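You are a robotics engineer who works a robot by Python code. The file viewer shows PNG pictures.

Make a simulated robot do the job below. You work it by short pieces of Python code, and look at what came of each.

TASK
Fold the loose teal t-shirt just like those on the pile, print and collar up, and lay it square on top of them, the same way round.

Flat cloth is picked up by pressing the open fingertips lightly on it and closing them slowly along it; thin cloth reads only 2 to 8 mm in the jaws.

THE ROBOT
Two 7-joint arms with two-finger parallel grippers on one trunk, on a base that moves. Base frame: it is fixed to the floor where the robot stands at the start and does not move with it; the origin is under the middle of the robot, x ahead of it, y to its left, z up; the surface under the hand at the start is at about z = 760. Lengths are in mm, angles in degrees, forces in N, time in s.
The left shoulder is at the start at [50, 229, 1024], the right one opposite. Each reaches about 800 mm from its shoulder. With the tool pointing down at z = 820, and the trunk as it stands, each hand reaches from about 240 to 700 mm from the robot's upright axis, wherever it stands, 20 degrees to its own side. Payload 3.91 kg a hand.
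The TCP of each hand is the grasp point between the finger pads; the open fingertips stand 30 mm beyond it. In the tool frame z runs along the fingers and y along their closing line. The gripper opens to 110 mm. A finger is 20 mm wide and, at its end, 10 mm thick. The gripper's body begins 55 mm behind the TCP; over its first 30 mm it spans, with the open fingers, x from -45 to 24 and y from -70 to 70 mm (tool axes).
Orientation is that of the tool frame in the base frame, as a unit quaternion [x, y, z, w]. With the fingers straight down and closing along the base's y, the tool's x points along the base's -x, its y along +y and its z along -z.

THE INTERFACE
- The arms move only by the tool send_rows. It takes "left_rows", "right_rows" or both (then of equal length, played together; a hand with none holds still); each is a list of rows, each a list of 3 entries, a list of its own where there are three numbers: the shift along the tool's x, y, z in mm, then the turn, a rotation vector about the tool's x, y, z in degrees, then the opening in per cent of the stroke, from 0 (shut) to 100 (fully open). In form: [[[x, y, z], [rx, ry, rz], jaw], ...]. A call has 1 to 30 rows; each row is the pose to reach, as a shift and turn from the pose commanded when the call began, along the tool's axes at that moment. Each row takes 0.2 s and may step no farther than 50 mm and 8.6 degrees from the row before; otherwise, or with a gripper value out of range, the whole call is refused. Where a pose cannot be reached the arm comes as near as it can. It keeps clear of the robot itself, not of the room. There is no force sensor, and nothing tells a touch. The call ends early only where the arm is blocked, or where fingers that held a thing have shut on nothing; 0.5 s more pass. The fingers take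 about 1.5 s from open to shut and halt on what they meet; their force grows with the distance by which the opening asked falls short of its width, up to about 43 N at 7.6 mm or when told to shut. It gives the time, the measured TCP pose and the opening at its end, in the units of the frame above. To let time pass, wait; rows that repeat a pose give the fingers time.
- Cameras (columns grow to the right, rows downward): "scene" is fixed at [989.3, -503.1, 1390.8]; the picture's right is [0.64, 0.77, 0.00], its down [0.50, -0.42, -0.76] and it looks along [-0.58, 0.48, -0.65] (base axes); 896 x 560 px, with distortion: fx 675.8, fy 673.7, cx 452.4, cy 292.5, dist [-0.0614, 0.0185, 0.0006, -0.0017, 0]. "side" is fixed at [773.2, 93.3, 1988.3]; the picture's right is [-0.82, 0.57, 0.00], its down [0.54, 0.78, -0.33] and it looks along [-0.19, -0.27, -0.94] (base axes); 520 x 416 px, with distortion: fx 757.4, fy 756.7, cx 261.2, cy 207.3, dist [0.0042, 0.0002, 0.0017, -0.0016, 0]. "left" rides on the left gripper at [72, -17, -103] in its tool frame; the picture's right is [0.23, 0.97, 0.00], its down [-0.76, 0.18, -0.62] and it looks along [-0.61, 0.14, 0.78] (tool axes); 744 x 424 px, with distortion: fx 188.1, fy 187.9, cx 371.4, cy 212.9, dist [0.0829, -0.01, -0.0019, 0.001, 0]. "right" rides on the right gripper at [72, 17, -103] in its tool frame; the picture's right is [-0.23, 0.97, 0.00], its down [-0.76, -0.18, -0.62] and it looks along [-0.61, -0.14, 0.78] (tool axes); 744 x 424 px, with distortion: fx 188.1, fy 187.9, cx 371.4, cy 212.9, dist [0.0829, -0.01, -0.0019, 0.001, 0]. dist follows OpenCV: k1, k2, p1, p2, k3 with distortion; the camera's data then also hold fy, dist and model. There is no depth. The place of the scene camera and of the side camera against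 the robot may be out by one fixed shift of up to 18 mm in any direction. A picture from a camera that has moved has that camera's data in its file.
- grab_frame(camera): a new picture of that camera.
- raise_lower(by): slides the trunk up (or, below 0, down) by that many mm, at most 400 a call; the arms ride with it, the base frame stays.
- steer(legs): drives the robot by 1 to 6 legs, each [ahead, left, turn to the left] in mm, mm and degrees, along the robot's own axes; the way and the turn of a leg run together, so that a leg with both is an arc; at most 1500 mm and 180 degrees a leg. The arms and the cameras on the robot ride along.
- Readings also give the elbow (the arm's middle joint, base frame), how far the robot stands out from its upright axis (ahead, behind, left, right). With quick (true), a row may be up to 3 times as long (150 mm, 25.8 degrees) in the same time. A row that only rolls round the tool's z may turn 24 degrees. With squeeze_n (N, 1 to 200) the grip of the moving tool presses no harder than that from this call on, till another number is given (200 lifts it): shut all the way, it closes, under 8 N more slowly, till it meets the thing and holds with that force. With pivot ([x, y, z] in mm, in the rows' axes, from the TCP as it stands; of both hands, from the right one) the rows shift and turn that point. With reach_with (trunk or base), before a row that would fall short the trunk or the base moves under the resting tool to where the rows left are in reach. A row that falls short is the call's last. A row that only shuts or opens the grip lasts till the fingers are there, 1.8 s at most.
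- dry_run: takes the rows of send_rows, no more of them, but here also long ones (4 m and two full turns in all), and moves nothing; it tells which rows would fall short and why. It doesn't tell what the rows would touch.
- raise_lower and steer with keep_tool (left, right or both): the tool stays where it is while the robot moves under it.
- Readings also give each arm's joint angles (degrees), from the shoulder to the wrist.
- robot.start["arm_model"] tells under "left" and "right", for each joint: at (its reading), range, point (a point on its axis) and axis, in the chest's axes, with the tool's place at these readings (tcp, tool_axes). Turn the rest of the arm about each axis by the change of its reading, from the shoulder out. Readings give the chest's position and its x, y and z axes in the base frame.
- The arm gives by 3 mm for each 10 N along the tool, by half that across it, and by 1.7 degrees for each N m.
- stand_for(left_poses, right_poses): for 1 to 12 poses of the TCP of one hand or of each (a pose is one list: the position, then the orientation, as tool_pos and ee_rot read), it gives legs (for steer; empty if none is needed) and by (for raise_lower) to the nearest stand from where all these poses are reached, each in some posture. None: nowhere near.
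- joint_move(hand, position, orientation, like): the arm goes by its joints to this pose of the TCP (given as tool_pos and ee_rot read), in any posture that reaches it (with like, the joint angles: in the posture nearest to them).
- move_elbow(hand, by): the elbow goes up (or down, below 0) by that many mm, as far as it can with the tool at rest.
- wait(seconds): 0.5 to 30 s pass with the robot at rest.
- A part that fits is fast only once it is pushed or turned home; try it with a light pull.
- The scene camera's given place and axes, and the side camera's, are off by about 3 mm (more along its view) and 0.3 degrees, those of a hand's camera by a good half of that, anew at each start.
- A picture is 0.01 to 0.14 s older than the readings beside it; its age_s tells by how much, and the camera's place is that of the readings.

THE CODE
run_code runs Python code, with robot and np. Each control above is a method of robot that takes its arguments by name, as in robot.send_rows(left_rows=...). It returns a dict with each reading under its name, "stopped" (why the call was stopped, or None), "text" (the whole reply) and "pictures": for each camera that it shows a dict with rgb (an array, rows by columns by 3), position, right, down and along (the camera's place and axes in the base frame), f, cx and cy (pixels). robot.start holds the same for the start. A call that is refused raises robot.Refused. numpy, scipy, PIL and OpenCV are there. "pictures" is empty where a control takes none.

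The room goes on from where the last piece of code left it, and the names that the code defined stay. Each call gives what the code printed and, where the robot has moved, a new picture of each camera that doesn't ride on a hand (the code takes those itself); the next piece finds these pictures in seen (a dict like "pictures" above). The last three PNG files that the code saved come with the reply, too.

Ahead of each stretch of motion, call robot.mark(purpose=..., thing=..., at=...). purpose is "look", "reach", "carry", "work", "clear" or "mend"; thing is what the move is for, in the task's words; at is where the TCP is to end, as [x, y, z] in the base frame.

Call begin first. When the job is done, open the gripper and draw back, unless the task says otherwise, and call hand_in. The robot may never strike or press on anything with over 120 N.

Request:
begin()

```text
The code runs in /workdir/runs/start0.
clock: 0.0
left_tool_pos: [515.6, 68.0, 1087.1]
left_ee_rot: [-0.003, 1.0, 0.0, 0.004]
left_finger_gap: 110.1
left_joint angles: [130.7, 9.0, -114.7, 58.2, -48.1, 98.2, -136.4]
left_elbow: [289.8, 260.1, 1219.1]
right_tool_pos: [357.6, -215.5, 1100.0]
right_ee_rot: [0.0, 1.0, -0.003, -0.003]
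right_finger_gap: 110.1
right_joint angles: [153.4, 44.5, -119.8, 103.9, -45.1, 99.7, -128.9]
right_elbow: [163.0, -434.1, 1228.1]
trunk travel left (down, up): [-244.0, 259.0]
robot x, y, heading: [-0.4, -0.8, 0.0]
stands out: [560.0, 300.0, 330.0, 510.0]
chest position: [0.0, 0.1, 1024.1]
chest axes: [[1.0, 0.0, 0.0], [0.0, 1.0, 0.0], [0.0, 0.0, 1.0]]
at 0 s; pictures: scene, side
```

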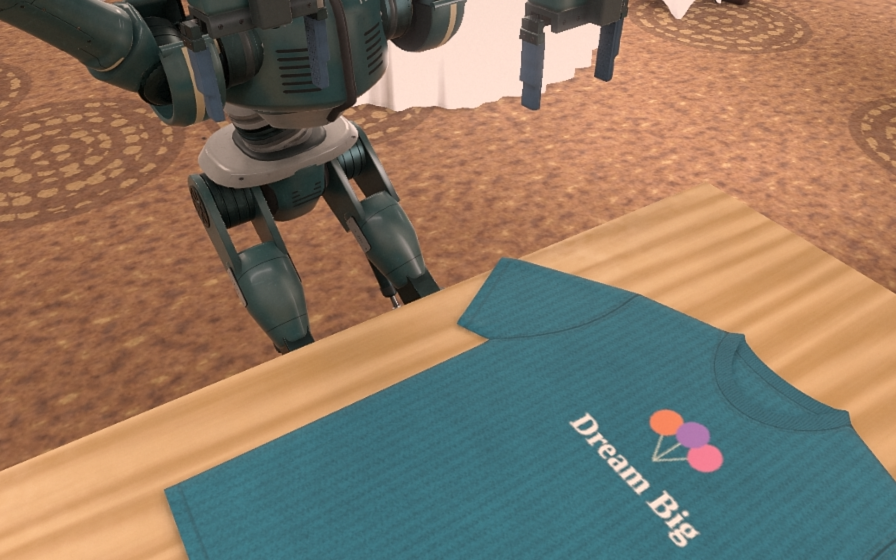

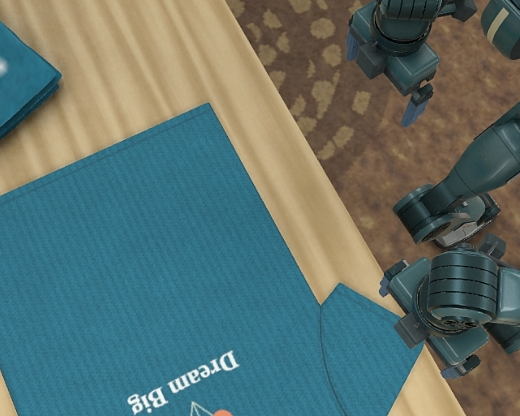

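```python
import numpy as np, cv2
from PIL import Image
print(robot.start.keys())
print(robot.start['arm_model'])
for c in ['left','right']:
    r=robot.grab_frame(camera=c)
    p=r['pictures'][c]
    print({k:v for k,v in p.items() if k!='rgb'})
    Image.fromarray(p['rgb']).resize((1488,848),Image.LANCZOS).save(f'{c}0.png')
    globals()['P0'+c]=p
print({k:{kk:vv for kk,vv in v.items() if kk!='rgb'} for k,v in robot.start['pictures'].items()})
print([m for m in dir(robot) if not m.startswith('_')])
```

```text
dict_keys(['stopped', 'text', 'clock', 'left_tool_pos', 'left_ee_rot', 'left_finger_gap', 'left_joint angles', 'left_elbow', 'right_tool_pos', 'right_ee_rot', 'right_finger_gap', 'right_joint angles', 'right_elbow', 'trunk travel left (down, up)', 'robot x, y, heading', 'stands out', 'chest position', 'chest axes', 'pictures', 'arm_model'])
{'left': {'at': [130.69, 9.05, -114.72, 58.21, -48.06, 98.18, -136.37], 'range': [[-66.0, 170.0], [-23.0, 147.0], [-147.0, 147.0], [2.0, 144.0], [-164.0, 164.0], [-115.0, 115.0], [-172.0, 172.0]], 'point': [[50.0, 164.6, 0.0], [50.0, 229.0, 0.0], [119.6, 243.6, 59.9], [289.7, 259.8, 195.1], [367.4, 206.7, 222.7], [513.9, 68.0, 253.1], [514.4, 68.0, 198.1]], 'axis': [[0.0, -1.0, 0.0], [-0.652, 0.0, 0.7582], [-0.7488, -0.1572, -0.6439], [0.5424, 0.413, -0.7316], [-0.7183, 0.6797, -0.1489], [0.6867, 0.7269, 0.0059], [-0.0089, 0.0004, 1.0]], 'slides': [False, False, False, False, False, False, False], 'tcp': [515.6, 68.0, 63.1], 'tool_axes': [[-0.9999, -0.0046, -0.0089], [-0.0046, 1.0, -0.0004], [0.0089, -0.0004, -1.0]]}, 'right': {'at': [153.43, 44.54, -119.81, 103.89, -45.14, 99.7, -128.86], 'range': [[-66.0, 170.0], [-23.0, 147.0], [-147.0, 147.0], [2.0, 144.0], [-164.0, 164.0], [-115.0, 115.0], [-172.0, 172.0]], 'point': [[50.0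, -164.6, 0.0], [50.0, -229.0, 0.0], [79.6, -294.2, 59.3], [163.2, -434.1, 204.1], [232.3, -370.9, 233.3], [358.6, -214.1, 265.8], [358.3, -214.5, 210.8]], 'axis': [[0.0, -1.0, 0.0], [0.8944, 0.0, -0.4473], [0.3188, -0.7014, 0.6375], [-0.6201, 0.3543, 0.6999], [0.6193, 0.7688, 0.1595], [-0.7788, 0.6273, 0.0002], [-0.0059, -0.0069, -1.0]], 'slides': [False, False, False, False, False, False, False], 'tcp': [357.5, -215.4, 75.8], 'tool_axes': [[-1.0, -0.0002, 0.0059], [-0.0002, 1.0, -0.0069], [-0.0059, -0.0069, -1.0]]}}
{'position': array([ 443.5,   50.6, 1190.5]), 'right': array([-0.2319,  0.9727, -0.0019]), 'down': array([0.7556, 0.1813, 0.6294]), 'along': array([ 0.6126,  0.1445, -0.7771]), 'f': 188.1, 'cx': 371.4, 'cy': 212.9, 'fy': 187.9, 'dist': array([ 0.0829, -0.01  , -0.0019,  0.001 ,  0.    ]), 'model': 'radial', 'age_s': 0.031}
{'position': array([ 285.6, -196.5, 1203.7]), 'right': array([ 0.2267,  0.974 , -0.0078]), 'down': array([ 0.7657, -0.1732,  0.6194]), 'along': array([ 0.602 , -0.1464, -0.785 ]), 'f': 188.1, 'cx': 371.4, 'cy': 212.9, 'fy': 187.9, 'dist': array([ 0.0829, -0.01  , -0.0019,  0.001 ,  0.    ]), 'model': 'radial', 'age_s': 0.034}
{'scene': {'position': array([ 989.3, -503.1, 1390.8]), 'right': array([0.6404, 0.768 , 0.    ]), 'down': array([ 0.5016, -0.4182, -0.7573]), 'along': array([-0.5816,  0.485 , -0.6531]), 'f': 675.8, 'cx': 452.4, 'cy': 292.5, 'fy': 673.7, 'dist': array([-0.0614,  0.0185,  0.0006, -0.0017,  0.    ]), 'model': 'radial', 'age_s': 0.099}, 'right': {'position': array([ 285.6, -196.5, 1203.7]), 'right': array([ 0.2267,  0.974 , -0.0078]), 'down': array([ 0.7657, -0.1732,  0.6194]), 'along': array([ 0.602 , -0.1464, -0.785 ]), 'f': 188.1, 'cx': 371.4, 'cy': 212.9, 'fy': 187.9, 'dist': array([ 0.0829, -0.01  , -0.0019,  0.001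 ,  0.    ]), 'model': 'radial', 'age_s': 0.034}, 'left': {'position': array([ 443.5,   50.6, 1190.5]), 'right': array([-0.2319,  0.9727, -0.0019]), 'down': array([0.7556, 0.1813, 0.6294]), 'along': array([ 0.6126,  0.1445, -0.7771]), 'f': 188.1, 'cx': 371.4, 'cy': 212.9, 'fy': 187.9, 'dist': array([ 0.0829, -0.01  , -0.0019,  0.001 ,  0.    ]), 'model': 'radial', 'age_s': 0.031}, 'side': {'position': array([ 773.2,   93.3, 1988.3]), 'right': array([-0.8218,  0.5698,  0.    ]), 'down': array([ 0.5379,  0.7758, -0.3299]), 'along': array([-0.188 , -0.2711, -0.944 ]), 'f': 757.4, 'cx': 261.2, 'cy': 207.3, 'fy': 756.7, 'dist': array([ 0.0042,  0.0002,  0.0017, -0.0016,  0.    ]), 'model': 'radial', 'age_s': 0.099}}
['Refused', 'start']
at 0 s; pictures: left0.png, right0.png
```

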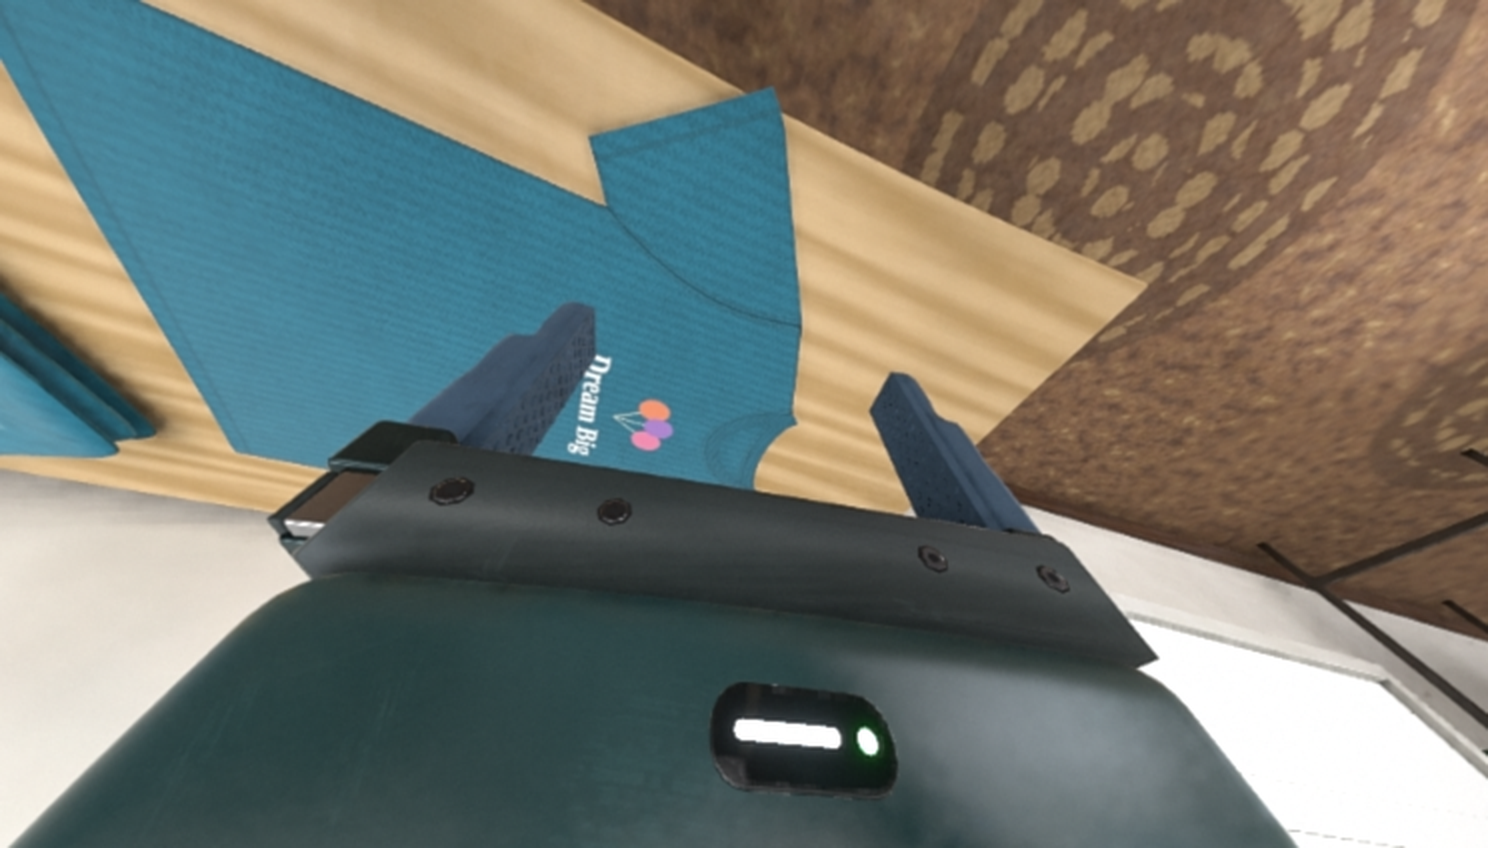

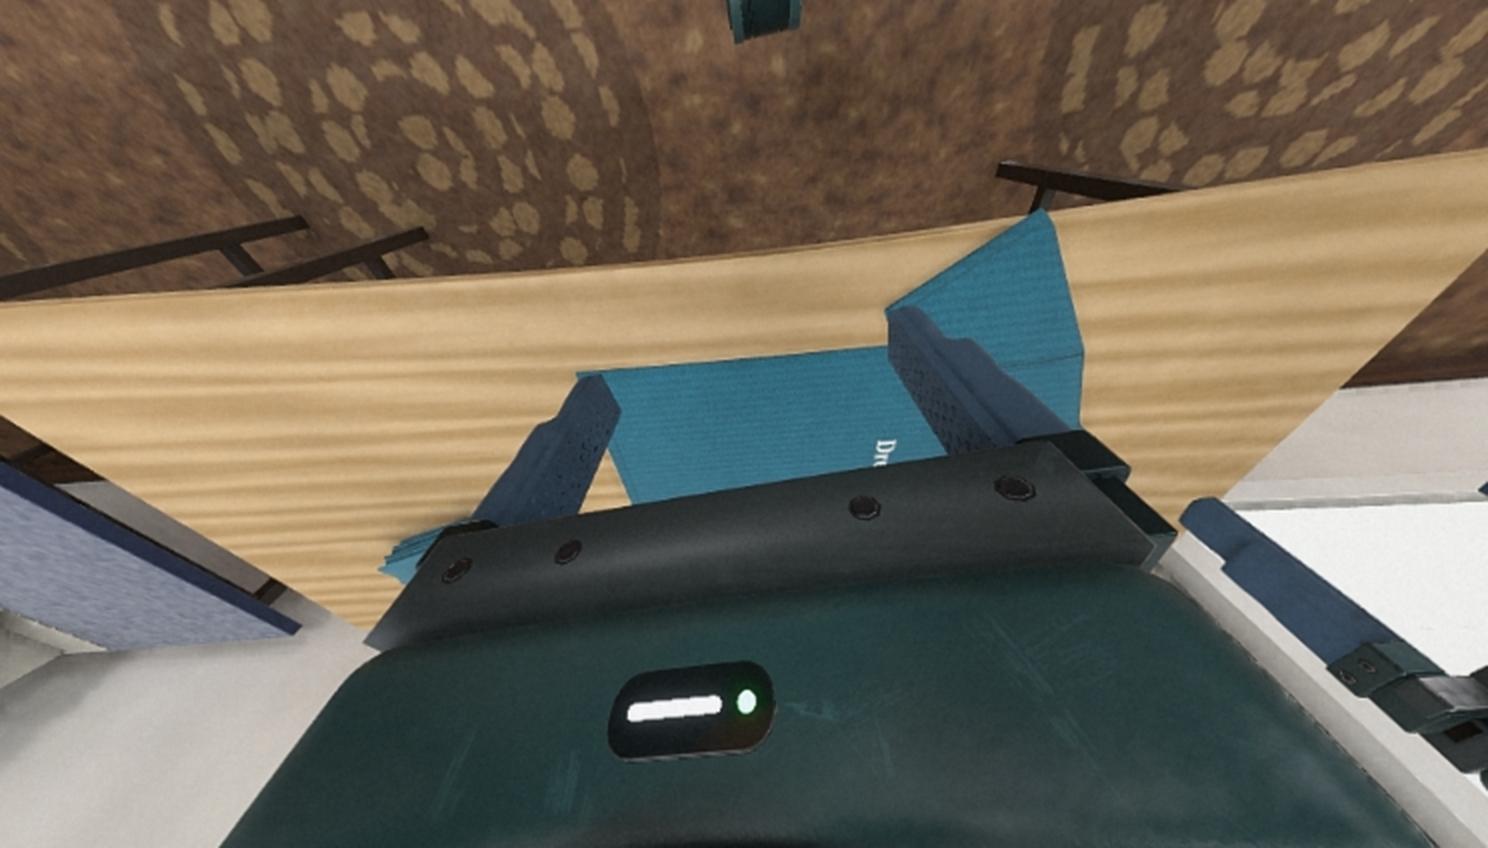

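```python
from scipy.spatial.transform import Rotation as Rot, Slerp
def proj(p,X):
    X=np.asarray(X,float)
    d=X-p['position']
    x=d@p['right'];y=d@p['down'];z=d@p['along']
    a=x/z;b=y/z
    k1,k2,p1,p2,k3=p['dist']
    r2=a*a+b*b
    f=1+k1*r2+k2*r2**2+k3*r2**3
    u=a*f+2*p1*a*b+p2*(r2+2*a*a)
    v=b*f+p1*(r2+2*b*b)+2*p2*a*b
    u=u*p['f']+p['cx'];v=v*p['fy']+p['cy']
    bad=(z<=0)|(r2>5.5)
    return np.where(bad,-1e4,u),np.where(bad,-1e4,v)
def ray(p,u,v):
    K=np.array([[p['f'],0,p['cx']],[0,p['fy'],p['cy']],[0,0,1]])
    a,b=cv2.undistortPointsIter(np.array([[[u,v]]],float),K,np.array(p['dist'],float),None,None,(cv2.TERM_CRITERIA_COUNT|cv2.TERM_CRITERIA_EPS,100,1e-9))[0,0]
    d=a*p['right']+b*p['down']+p['along']
    return d/np.linalg.norm(d)
def bp(p,u,v,z=760):
    d=ray(p,u,v); o=p['position']
    return o+d*(z-o[2])/d[2]
def tri(obs):
    A=np.zeros((3,3));b=np.zeros(3)
    for p,u,v in obs:
        d=ray(p,u,v);M=np.eye(3)-np.outer(d,d);A+=M;b+=M@p['position']
    X=np.linalg.solve(A,b)
    return X,[round(float(np.linalg.norm(np.cross(X-p['position'],ray(p,u,v)))),1) for p,u,v in obs]
def ortho(p,z=760,xr=(200,1300),yr=(-1100,700),s=0.8,grid=100):
    # up=+x, left=+y
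    H=int((xr[1]-xr[0])*s);W=int((yr[1]-yr[0])*s)
    ii,jj=np.mgrid[0:H,0:W]
    X=np.stack([xr[1]-ii/s,yr[1]-jj/s,np.full(ii.shape,float(z))],-1)
    u,v=proj(p,X)
    im=cv2.remap(p['rgb'],u.astype('f4'),v.astype('f4'),cv2.INTER_CUBIC)
    if grid:
        ov=im.copy()
        for x in range(int(np.ceil(xr[0]/grid)*grid),xr[1],grid):
            i=int((xr[1]-x)*s);cv2.line(ov,(0,i),(W,i),(255,255,255),1);cv2.putText(im,str(x),(2,i-2),0,0.4,(255,255,0),1);cv2.putText(ov,str(x),(2,i-2),0,0.4,(255,255,0),1)
        for y in range(int(np.ceil(yr[0]/grid)*grid),yr[1],grid):
            j=int((yr[1]-y)*s);cv2.line(ov,(j,0),(j,H),(255,255,255),1);cv2.putText(im,str(y),(j+2,12),0,0.4,(255,255,0),1);cv2.putText(ov,str(y),(j+2,12),0,0.4,(255,255,0),1)
        im=cv2.addWeighted(im,0.7,ov,0.3,0)
    return im
def save(im,n): Image.fromarray(im).save(n)
S0=robot.start['pictures']
save(ortho(S0['scene']),'a.png');save(ortho(S0['side']),'b.png');save(ortho(P0left),'c.png')
```

```text
at 0 s; pictures: a.png, b.png, c.png
```

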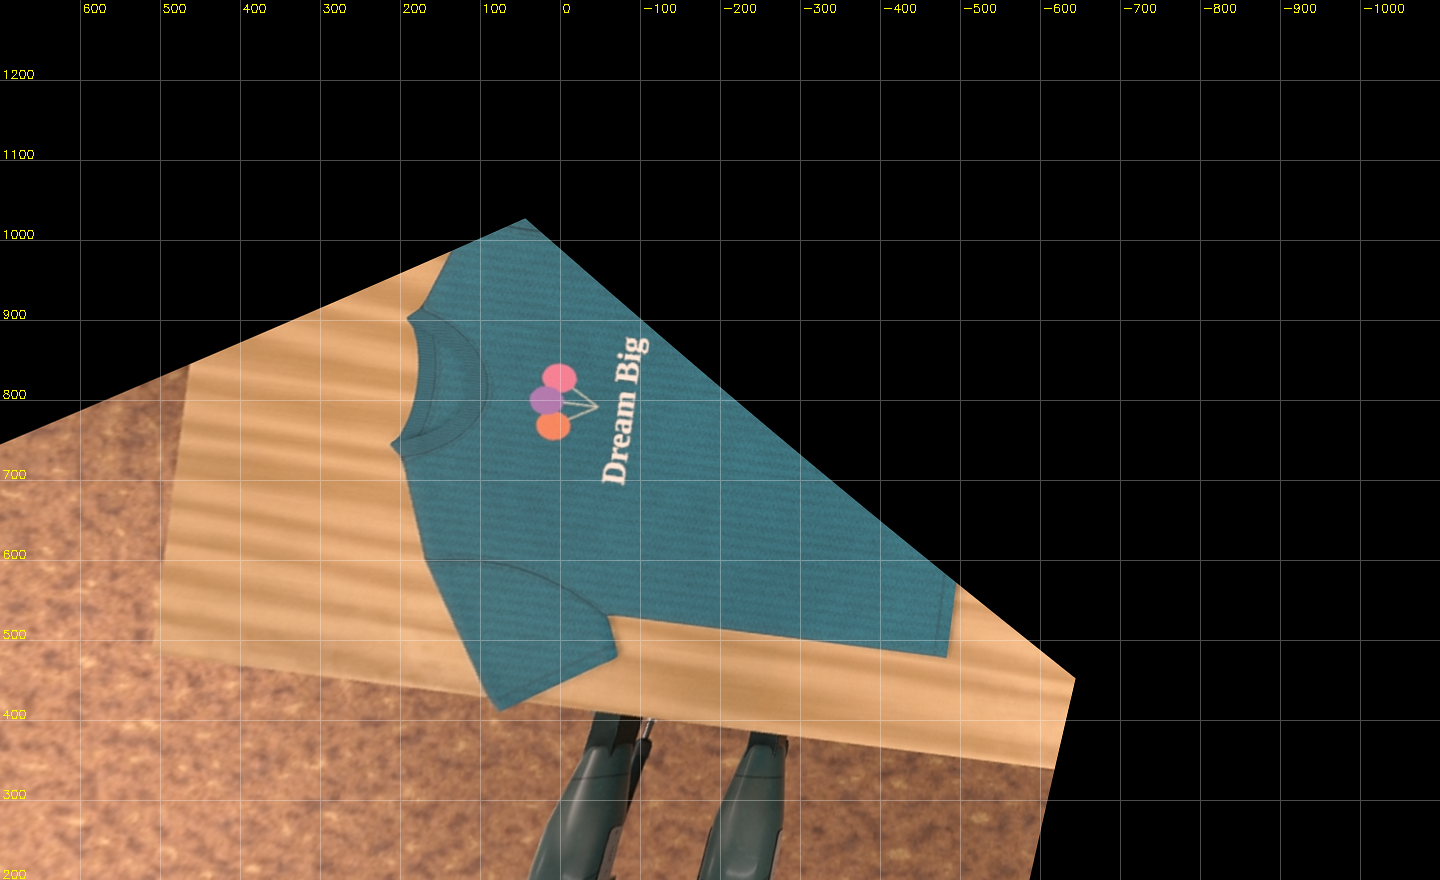

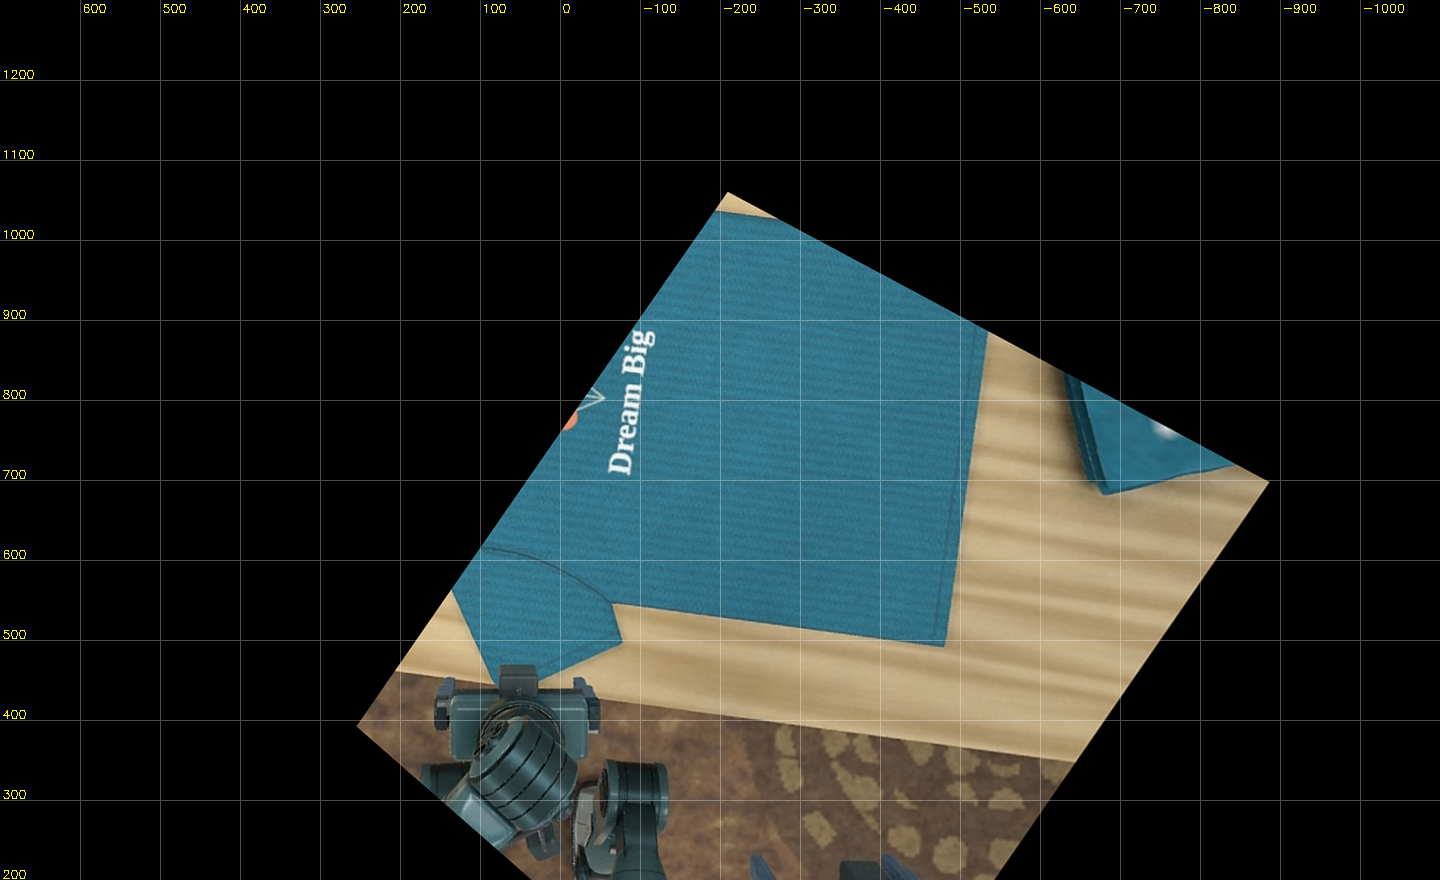

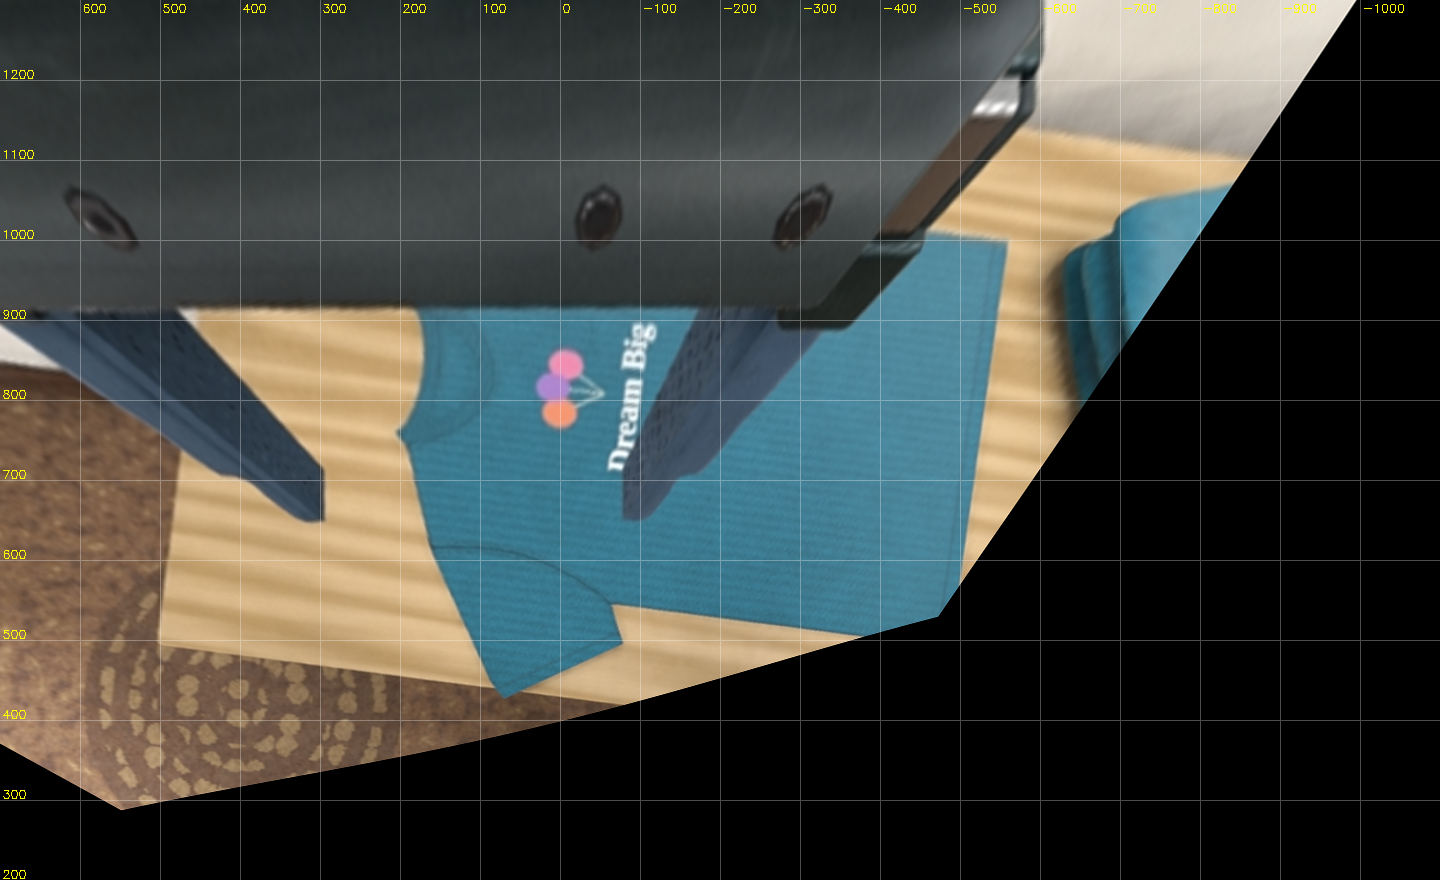

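```python
sc=S0['scene'];sd=S0['side']
def bpy(p,u,v,y):
    d=ray(p,u,v);o=p['position'];return o+d*(y-o[1])/d[1]
for n,(u,v,y) in dict(chest=(350,60,0),chestlow=(350,103,0),disc=(328,162,0),pelvis=(315,195,0),kneeR=(285,275,-110),kneeL=(400,225,110)).items(): print(n,bpy(sc,u,v,y).round())
save(cv2.resize(sc['rgb'][0:380,100:560],None,fx=2.5,fy=2.5,interpolation=cv2.INTER_CUBIC),'a.png')
save(cv2.resize(sd['rgb'][0:180,0:180],None,fx=5,fy=5,interpolation=cv2.INTER_CUBIC),'b.png')
save(ortho(P0right,xr=(100,1300),yr=(-1400,700),s=0.7),'c.png')
```

```text
chest [ 153.    0. 1009.]
chestlow [140.   0. 937.]
disc [ 44.   0. 791.]
pelvis [-26.  -0. 689.]
kneeR [  18. -110.  575.]
kneeL [ 95. 110. 634.]
at 0 s; pictures: a.png, b.png, c.png
```

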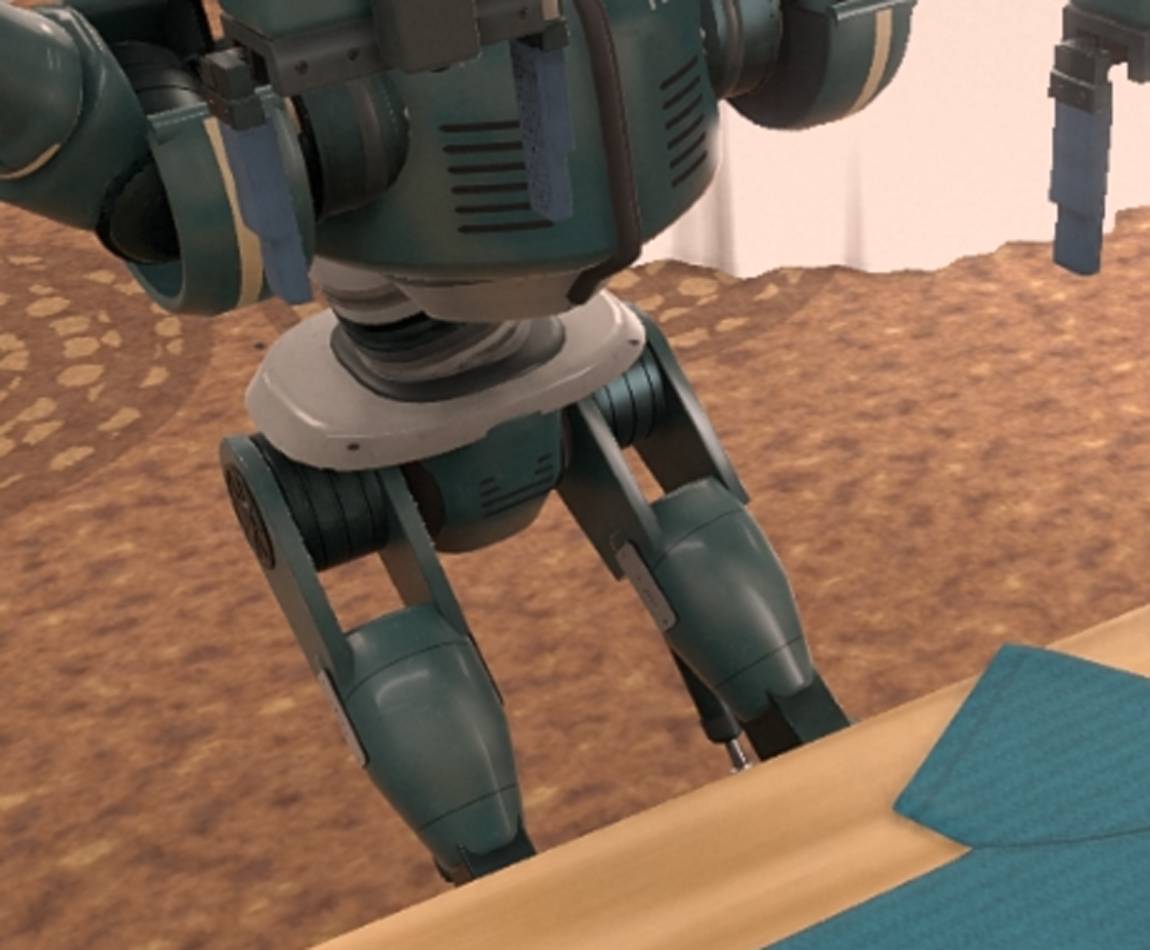

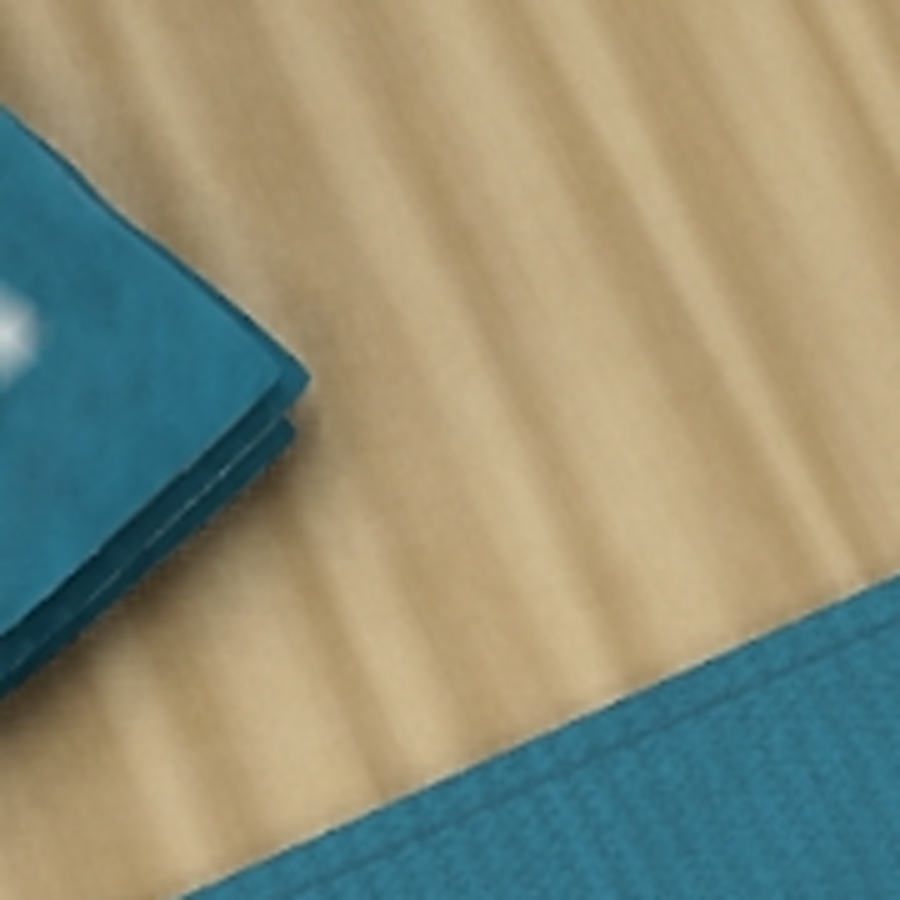

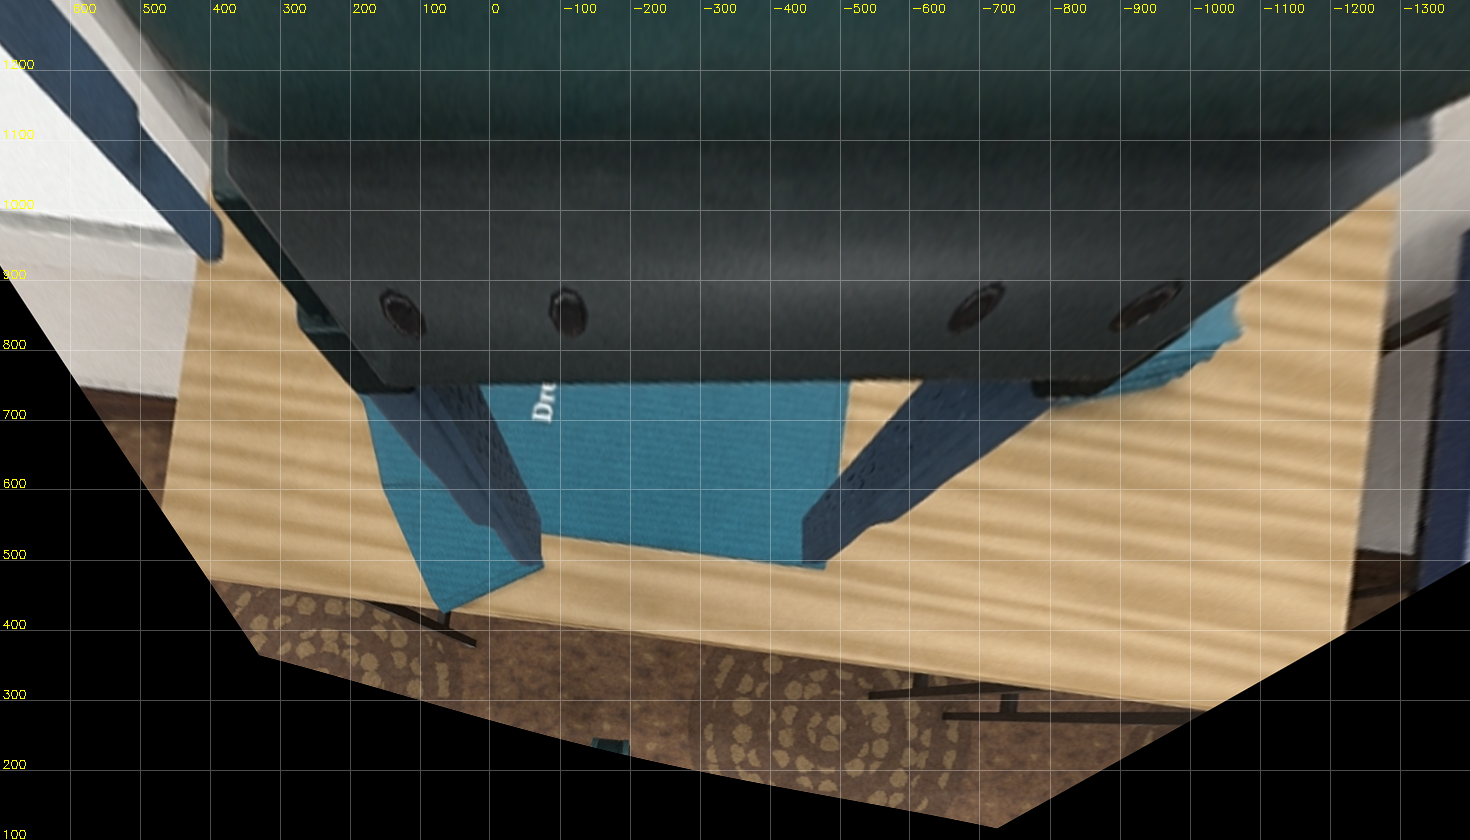

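```python
for n,(u,v) in dict(footL=(1000,170),footL2=(1045,190),footR1=(300,222),footR1b=(228,250),footR2=(425,235),footR2b=(375,262),knee=(765,40)).items():
    print(n,bp(P0right,u/2,v/2,20).round(),bp(P0right,u/2,v/2,300).round())
# shirt landmarks
L={'sleeve_top':[(sc,502,257),(P0left,773/2-.25,87/2-.25),(P0right,1045/2-.25,208/2-.25)],
 'sleeve_bot':[(sc,457,323),(sd,340,282),(P0left,589/2-.25,135/2-.25),(P0right,884/2-.25,311/2-.25)],
 'armpit':[(sc,488,340),(sd,321,305),(P0left,608/2-.25,207/2-.25)],
 'hem_near':[(sc,164,490),(sd,209,102),(P0right,576/2-.25,373/2-.25)],
 'shoulder':[(sc,638,294),(P0left,801/2-.25,326/2-.25),(P0right,1084/2-.25,352/2-.25)],
 'collar_near':[(sc,744,335),(P0left,797/2-.25,424/2-.25)],
 'collar_far':[(sc,849,412)],
 'orange':[(sc,666,422),(P0left,654/2-.25,411/2-.25)],
 'hem_far':[(P0left,236/2-.25,452/2-.25)]}
for n,o in L.items():
    print(n,[bp(p,u,v,763).round()[:2].tolist() for p,u,v in o])
print(tri(L['sleeve_top'][1:]),tri(L['sleeve_bot'][2:]),tri(L['shoulder'][1:]))
```

```text
footL [544. 392.  20.] [483. 252. 300.]
footL2 [619. 507.  20.] [540. 340. 300.]
footR1 [  265. -1409.    20.] [  270. -1123.   300.]
footR1b [  288. -1656.    20.] [  288. -1311.   300.]
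footR2 [  349. -1121.    20.] [ 334. -902.  300.]
footR2b [  384. -1307.    20.] [  361. -1045.   300.]
knee [ 184. -135.   20.] [ 208. -149.  300.]
sleeve_top [[415.0, 74.0], [428.0, 71.0], [425.0, 69.0]]
sleeve_bot [[483.0, -73.0], [497.0, -76.0], [495.0, -76.0], [492.0, -78.0]]
armpit [[534.0, -62.0], [545.0, -63.0], [545.0, -61.0]]
hem_near [[482.0, -482.0], [492.0, -477.0], [487.0, -475.0]]
shoulder [[602.0, 165.0], [615.0, 161.0], [603.0, 152.0]]
collar_near [[748.0, 208.0], [758.0, 205.0]]
collar_far [[906.0, 189.0]]
orange [[770.0, 6.0], [783.0, 1.0]]
hem_far [[995.0, -554.0]]
(array([427.12357783,  71.37353172, 758.20493795]), [0.7, 0.7]) (array([494.42340832, -76.97976571, 758.76079341]), [1.0, 1.0]) (array([620.58209343, 167.65483948, 742.50553576]), [2.4, 2.4])
at 0 s; pictures: none, as the robot has not moved
```

```python
TH=np.radians(-7.4)
RT=Rot.from_euler('z',TH)
def T2B(p): return RT.apply(np.asarray(p,float))
def B2T(p): return RT.inv().apply(np.asarray(p,float))
R0=Rot.from_quat([0,1,0,0])
def ori(yaw=0,tilt=0,tdir=0):
    # in table frame: tool down, yawed; then fingers lean by tilt towards azimuth tdir
    ax=np.array([np.sin(np.radians(tdir)),-np.cos(np.radians(tdir)),0])
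    return RT*Rot.from_rotvec(ax*np.radians(tilt))*Rot.from_euler('z',yaw,degrees=True)*R0
CMD={}
ST={}
def sync(r,hands=('left','right')):
    ST.update({k:v for k,v in r.items() if k not in('pictures','text')})
    for h in hands:
        j=CMD[h][2] if h in CMD else 100
        CMD[h]=[np.array(r[h+'_tool_pos'],float),Rot.from_quat(r[h+'_ee_rot']),j]
def show(r):
    ST.update({k:v for k,v in r.items() if k not in('pictures','text')})
    print('t',r.get('clock'),'stopped',r.get('stopped'))
    for h in('left','right'):
        print(h,'T',B2T(r[h+'_tool_pos']).round(1),'cmd',B2T(CMD[h][0]).round(1),'gap',r[h+'_finger_gap'],'dR',round(np.degrees((Rot.from_quat(r[h+'_ee_rot'])*CMD[h][1].inv()).magnitude()),1),'q',r[h+'_joint angles'],'elb',B2T(r[h+'_elbow']).round())
    print('base',r['robot x, y, heading'],'chest',r['chest position'])
def mkrows(h,poses):
    p0,Rr,_=CMD[h]
    return [[Rr.inv().apply(p-p0).round(2).tolist(),np.degrees((Rr.inv()*R).as_rotvec()).round(3).tolist(),float(round(j,1))] for p,R,j in poses]
def play(left=None,right=None,dry=False,**kw):
    a={}
    if left: a['left_rows']=mkrows('left',left)
    if right: a['right_rows']=mkrows('right',right)
    if dry:
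        r=robot.dry_run(**a);print(r['text']);return r
    r=robot.send_rows(**a,**kw)
    if left: CMD['left']=list(left[-1])
    if right: CMD['right']=list(right[-1])
    show(r)
    if r.get('stopped'): print(r['text'])
    return r
from scipy.interpolate import PchipInterpolator
def traj(h,keys,ease=True,start=None):
    # keys: (row, posT, R, jaw); smooth path from the commanded pose
    p0,Rr,j0=start or CMD[h]
    t=[0]+[k[0] for k in keys]
    P=[p0]+[T2B(k[1]) for k in keys]
    Rs=[Rr]+[k[2] for k in keys]
    J=[j0]+[k[3] for k in keys]
    rv=[(Rr.inv()*R).as_rotvec() for R in Rs]
    Y=np.c_[np.array(P),np.array(rv),J]
    if ease: f=PchipInterpolator([-1]+t+[t[-1]+1],np.r_[Y[:1],Y,Y[-1:]])
    else: f=PchipInterpolator(t,Y)
    out=[]
    for i in range(1,t[-1]+1):
        y=f(i);out.append((y[:3],Rr*Rot.from_rotvec(y[3:6]),float(np.clip(y[6],0,100))))
    pp=[(p0,Rr,j0)]+out
    ds=max(np.linalg.norm(a[0]-b[0]) for a,b in zip(pp,pp[1:]));dr=max(np.degrees((a[1].inv()*b[1]).magnitude()) for a,b in zip(pp,pp[1:]))
    print(h,'max step',round(ds,1),round(dr,1))
    return out
def orthoT(p,z=760,ar=(300,1250),lr=(-1000,550),s=0.9,grid=100):
    H=int((ar[1]-ar[0])*s);W=int((lr[1]-lr[0])*s)
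    ii,jj=np.mgrid[0:H,0:W]
    X=np.stack([ar[1]-ii/s,lr[1]-jj/s,np.full(ii.shape,float(z))],-1)@RT.as_matrix().T
    u,v=proj(p,X)
    im=cv2.remap(p['rgb'],u.astype('f4'),v.astype('f4'),cv2.INTER_CUBIC)
    if grid:
        ov=im.copy()
        for x in range(int(np.ceil(ar[0]/grid)*grid),int(ar[1]),grid):
            i=int(round((ar[1]-x)*s));cv2.line(ov,(0,i),(W,i),(255,255,255),1)
            for m in(im,ov):cv2.putText(m,str(x),(2,i-2),0,0.4,(255,255,0),1)
        for y in range(int(np.ceil(lr[0]/grid)*grid),int(lr[1]),grid):
            j=int(round((lr[1]-y)*s));cv2.line(ov,(j,0),(j,H),(255,255,255),1)
            for m in(im,ov):cv2.putText(m,str(y),(j+2,12),0,0.4,(255,255,0),1)
        im=cv2.addWeighted(im,0.75,ov,0.25,0)
    return im
def grab(c): return robot.grab_frame(camera=c)['pictures'][c]
def big(p,k=2): return cv2.resize(p['rgb'],None,fx=k,fy=k,interpolation=cv2.INTER_CUBIC)
sync(robot.start)
robot.mark(purpose='reach',thing='loose teal t-shirt',at=[520,-340,1100])
r=robot.steer(legs=[[196,-68,-7.4]])
sync(r);show(r);print(r['text'])
```

```text
t 1.9 stopped None
left T [ 718.5   11.  1087.1] cmd [ 718.5   11.  1087.1] gap 110.1 dR 0.0 q [130.7, 9.0, -114.7, 58.2, -48.1, 98.2, -136.4] elb [ 493.  204. 1219.]
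right T [ 559.  -271.5 1099.9] cmd [ 559.  -271.5 1099.9] gap 110.1 dR 0.0 q [153.4, 44.5, -119.8, 103.9, -45.1, 99.7, -128.9] elb [ 364. -489. 1228.]
base [191.8, -82.1, -7.4] chest [194.0, -80.5, 1024.1]
clock: 1.9
left_tool_pos: [713.9, -81.6, 1087.1]
left_ee_rot: [0.065, 0.998, 0.0, 0.004]
left_finger_gap: 110.1
left_joint angles: [130.7, 9.0, -114.7, 58.2, -48.1, 98.2, -136.4]
left_elbow: [514.8, 139.1, 1219.0]
right_tool_pos: [519.4, -341.2, 1099.9]
right_ee_rot: [0.066, 0.998, -0.003, -0.004]
right_finger_gap: 110.1
right_joint angles: [153.4, 44.5, -119.8, 103.9, -45.1, 99.7, -128.9]
right_elbow: [297.9, -531.8, 1228.0]
trunk travel left (down, up): [-244.0, 259.0]
robot x, y, heading: [191.8, -82.1, -7.4]
stands out: [560.0, 300.0, 330.0, 510.0]
chest position: [194.0, -80.5, 1024.1]
chest axes: [[0.9911, -0.1329, -0.0003], [0.1329, 0.9911, 0.0001], [0.0003, -0.0002, 1.0]]
at 2 s; pictures: scene, side
```

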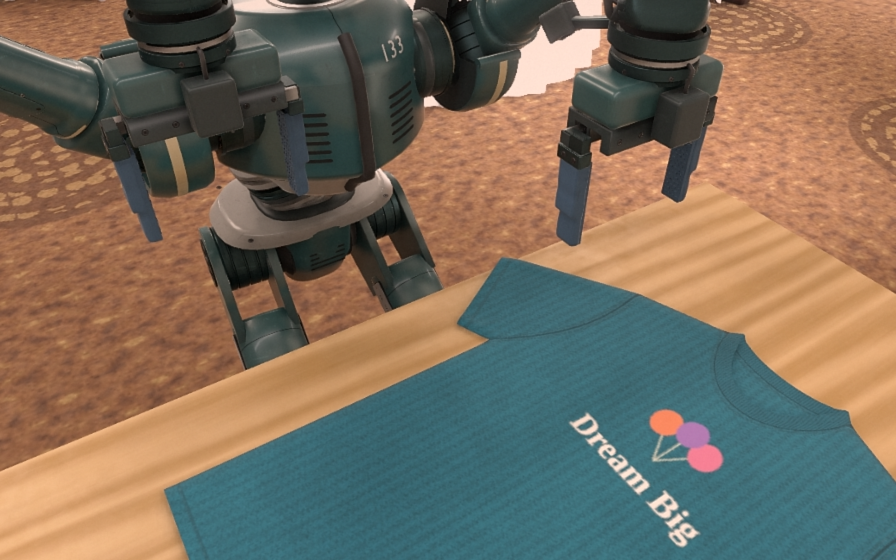

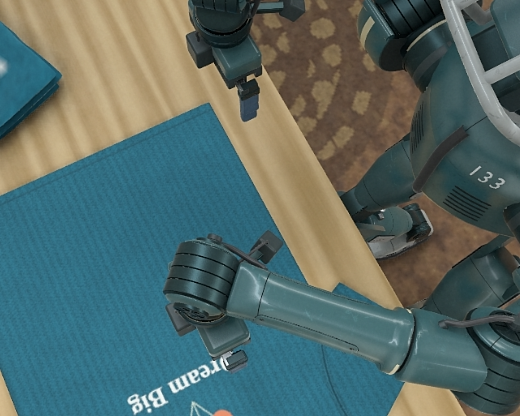

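```python
def camfor(h,pos,R):
    ref={'left':(P0left,robot.start['left_tool_pos'],robot.start['left_ee_rot']),'right':(P0right,robot.start['right_tool_pos'],robot.start['right_ee_rot'])}[h]
    p,tp,q=ref;Rq=Rot.from_quat(q);D=R*Rq.inv()
    c=dict(p);c['position']=pos+D.apply(p['position']-np.array(tp))
    for k in('right','down','along'):c[k]=D.apply(p[k])
    return c
pile=np.array([[690,-650,810],[990,-600,810],[1040,-930,810],[760,-985,810]])
print(B2T(pile).round())
im=big(P0right)
for i,(pos,R) in enumerate([([790,-610,1080],ori(-33,33,-33)),([800,-590,1120],ori(-33,28,-33))]):
    c=camfor('right',T2B(pos),R);u,v=proj(c,pile)
    cv2.polylines(im,[np.c_[u*2,v*2].astype(np.int32)],True,[(255,0,0),(0,255,0)][i],2)
    print(B2T(c['position']))
    play(right=traj('right',[(14,pos,R,60)]),dry=True)
save(im,'a.png')
```

```text
[[ 768. -556.  810.]
 [1059. -467.  810.]
 [1151. -788.  810.]
 [ 881. -879.  810.]]
[ 701.70994122 -530.74960045 1127.14795533]
right max step 43.7 4.9
every row is in reach
[ 715.53027957 -513.23055718 1177.18399234]
right max step 42.6 4.6
every row is in reach
at 2 s; pictures: scene, side, a.png
```

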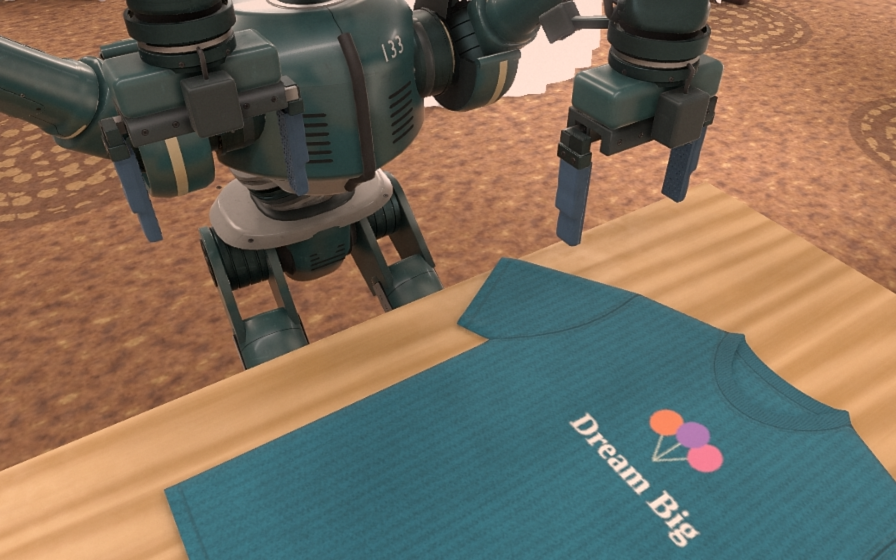

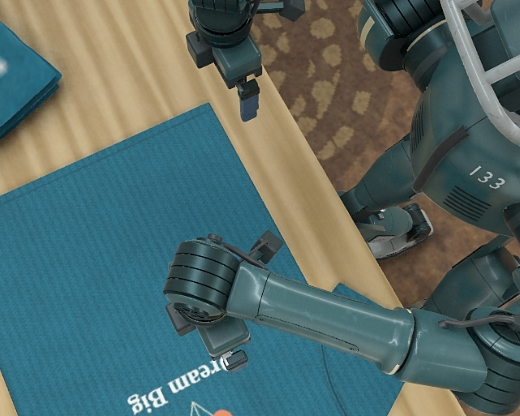

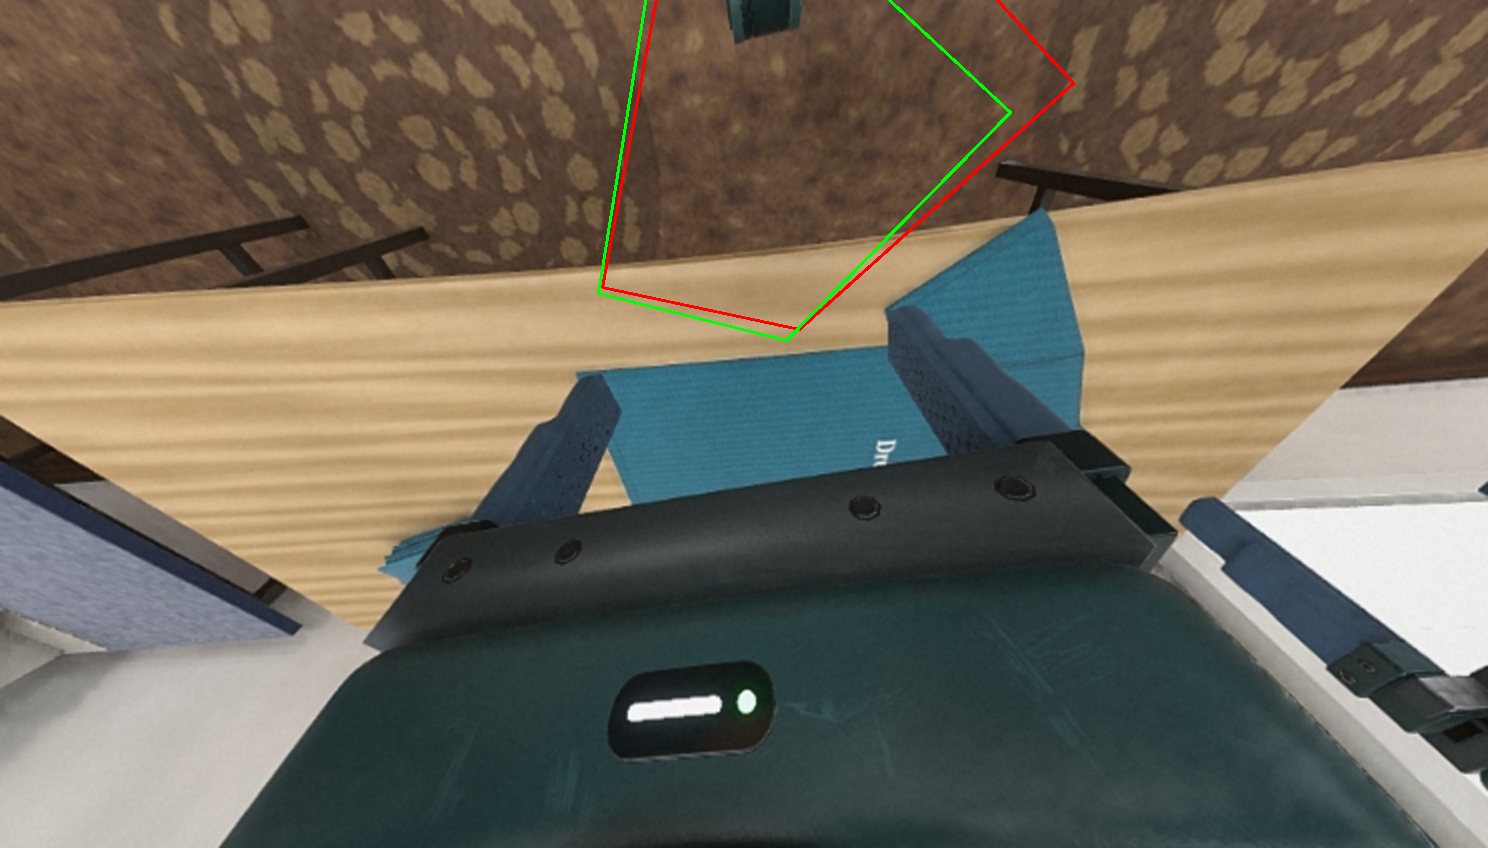

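```python
pos,R=[750,-590,1090],ori(-33,19,-33)
c=camfor('right',T2B(pos),R);print(np.round(proj(c,pile)))
tr=traj('right',[(14,pos,R,100)]);tl=traj('left',[(14,[665,255,980],ori(90),55)])
d=play(left=tl,right=tr,dry=True)
```

```text
[[383. 512. 408. 324.]
 [ 28. 119. 207. 187.]]
right max step 39.5 4.0
left max step 28.9 9.6
every row is in reach
at 2 s; pictures: scene, side
```

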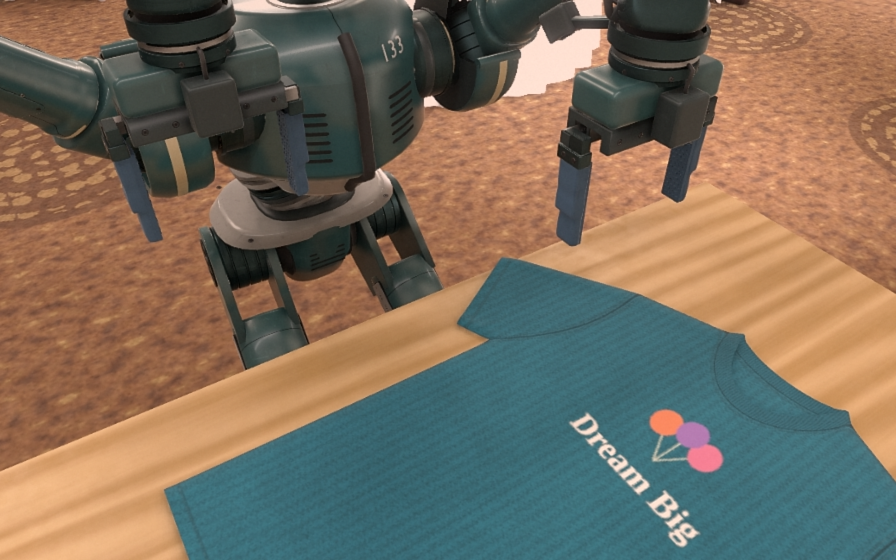

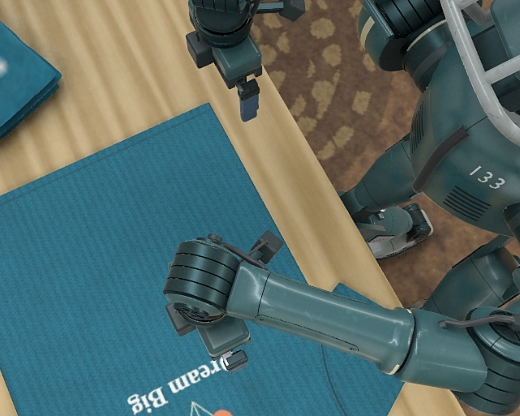

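```python
pos,R=[750,-590,1090],ori(-36,20,-36)
tr=traj('right',[(16,pos,R,100)]);tl=traj('left',[(16,[665,255,980],ori(90),55)])
robot.mark(purpose='look',thing='pile of folded t-shirts',at=T2B(pos).round().tolist())
r=play(left=tl,right=tr)
P1r=grab('right');P1l=grab('left')
save(big(P1r),'a.png');save(orthoT(P1r,z=810,ar=(650,1250),lr=(-1000,-350),s=1.6,grid=50),'b.png');save(big(P1l),'c.png')
```

```text
right max step 34.7 3.8
left max step 25.3 8.4
t 5.7 stopped None
left T [665.6 255.  980.1] cmd [665. 255. 980.] gap 61.1 dR 0.2 q [133.7, 52.6, -124.0, 94.2, -64.8, 91.2, -55.4] elb [ 409.  410. 1156.]
right T [ 750.4 -590.5 1090.3] cmd [ 750. -590. 1090.] gap 110.1 dR 0.2 q [133.2, 47.9, -124.2, 47.4, -79.5, 91.0, -152.0] elb [ 420. -504. 1167.]
base [192.3, -80.9, -7.8] chest [194.4, -80.6, 1024.4]
at 6 s; pictures: scene, side, a.png, b.png, c.png
```

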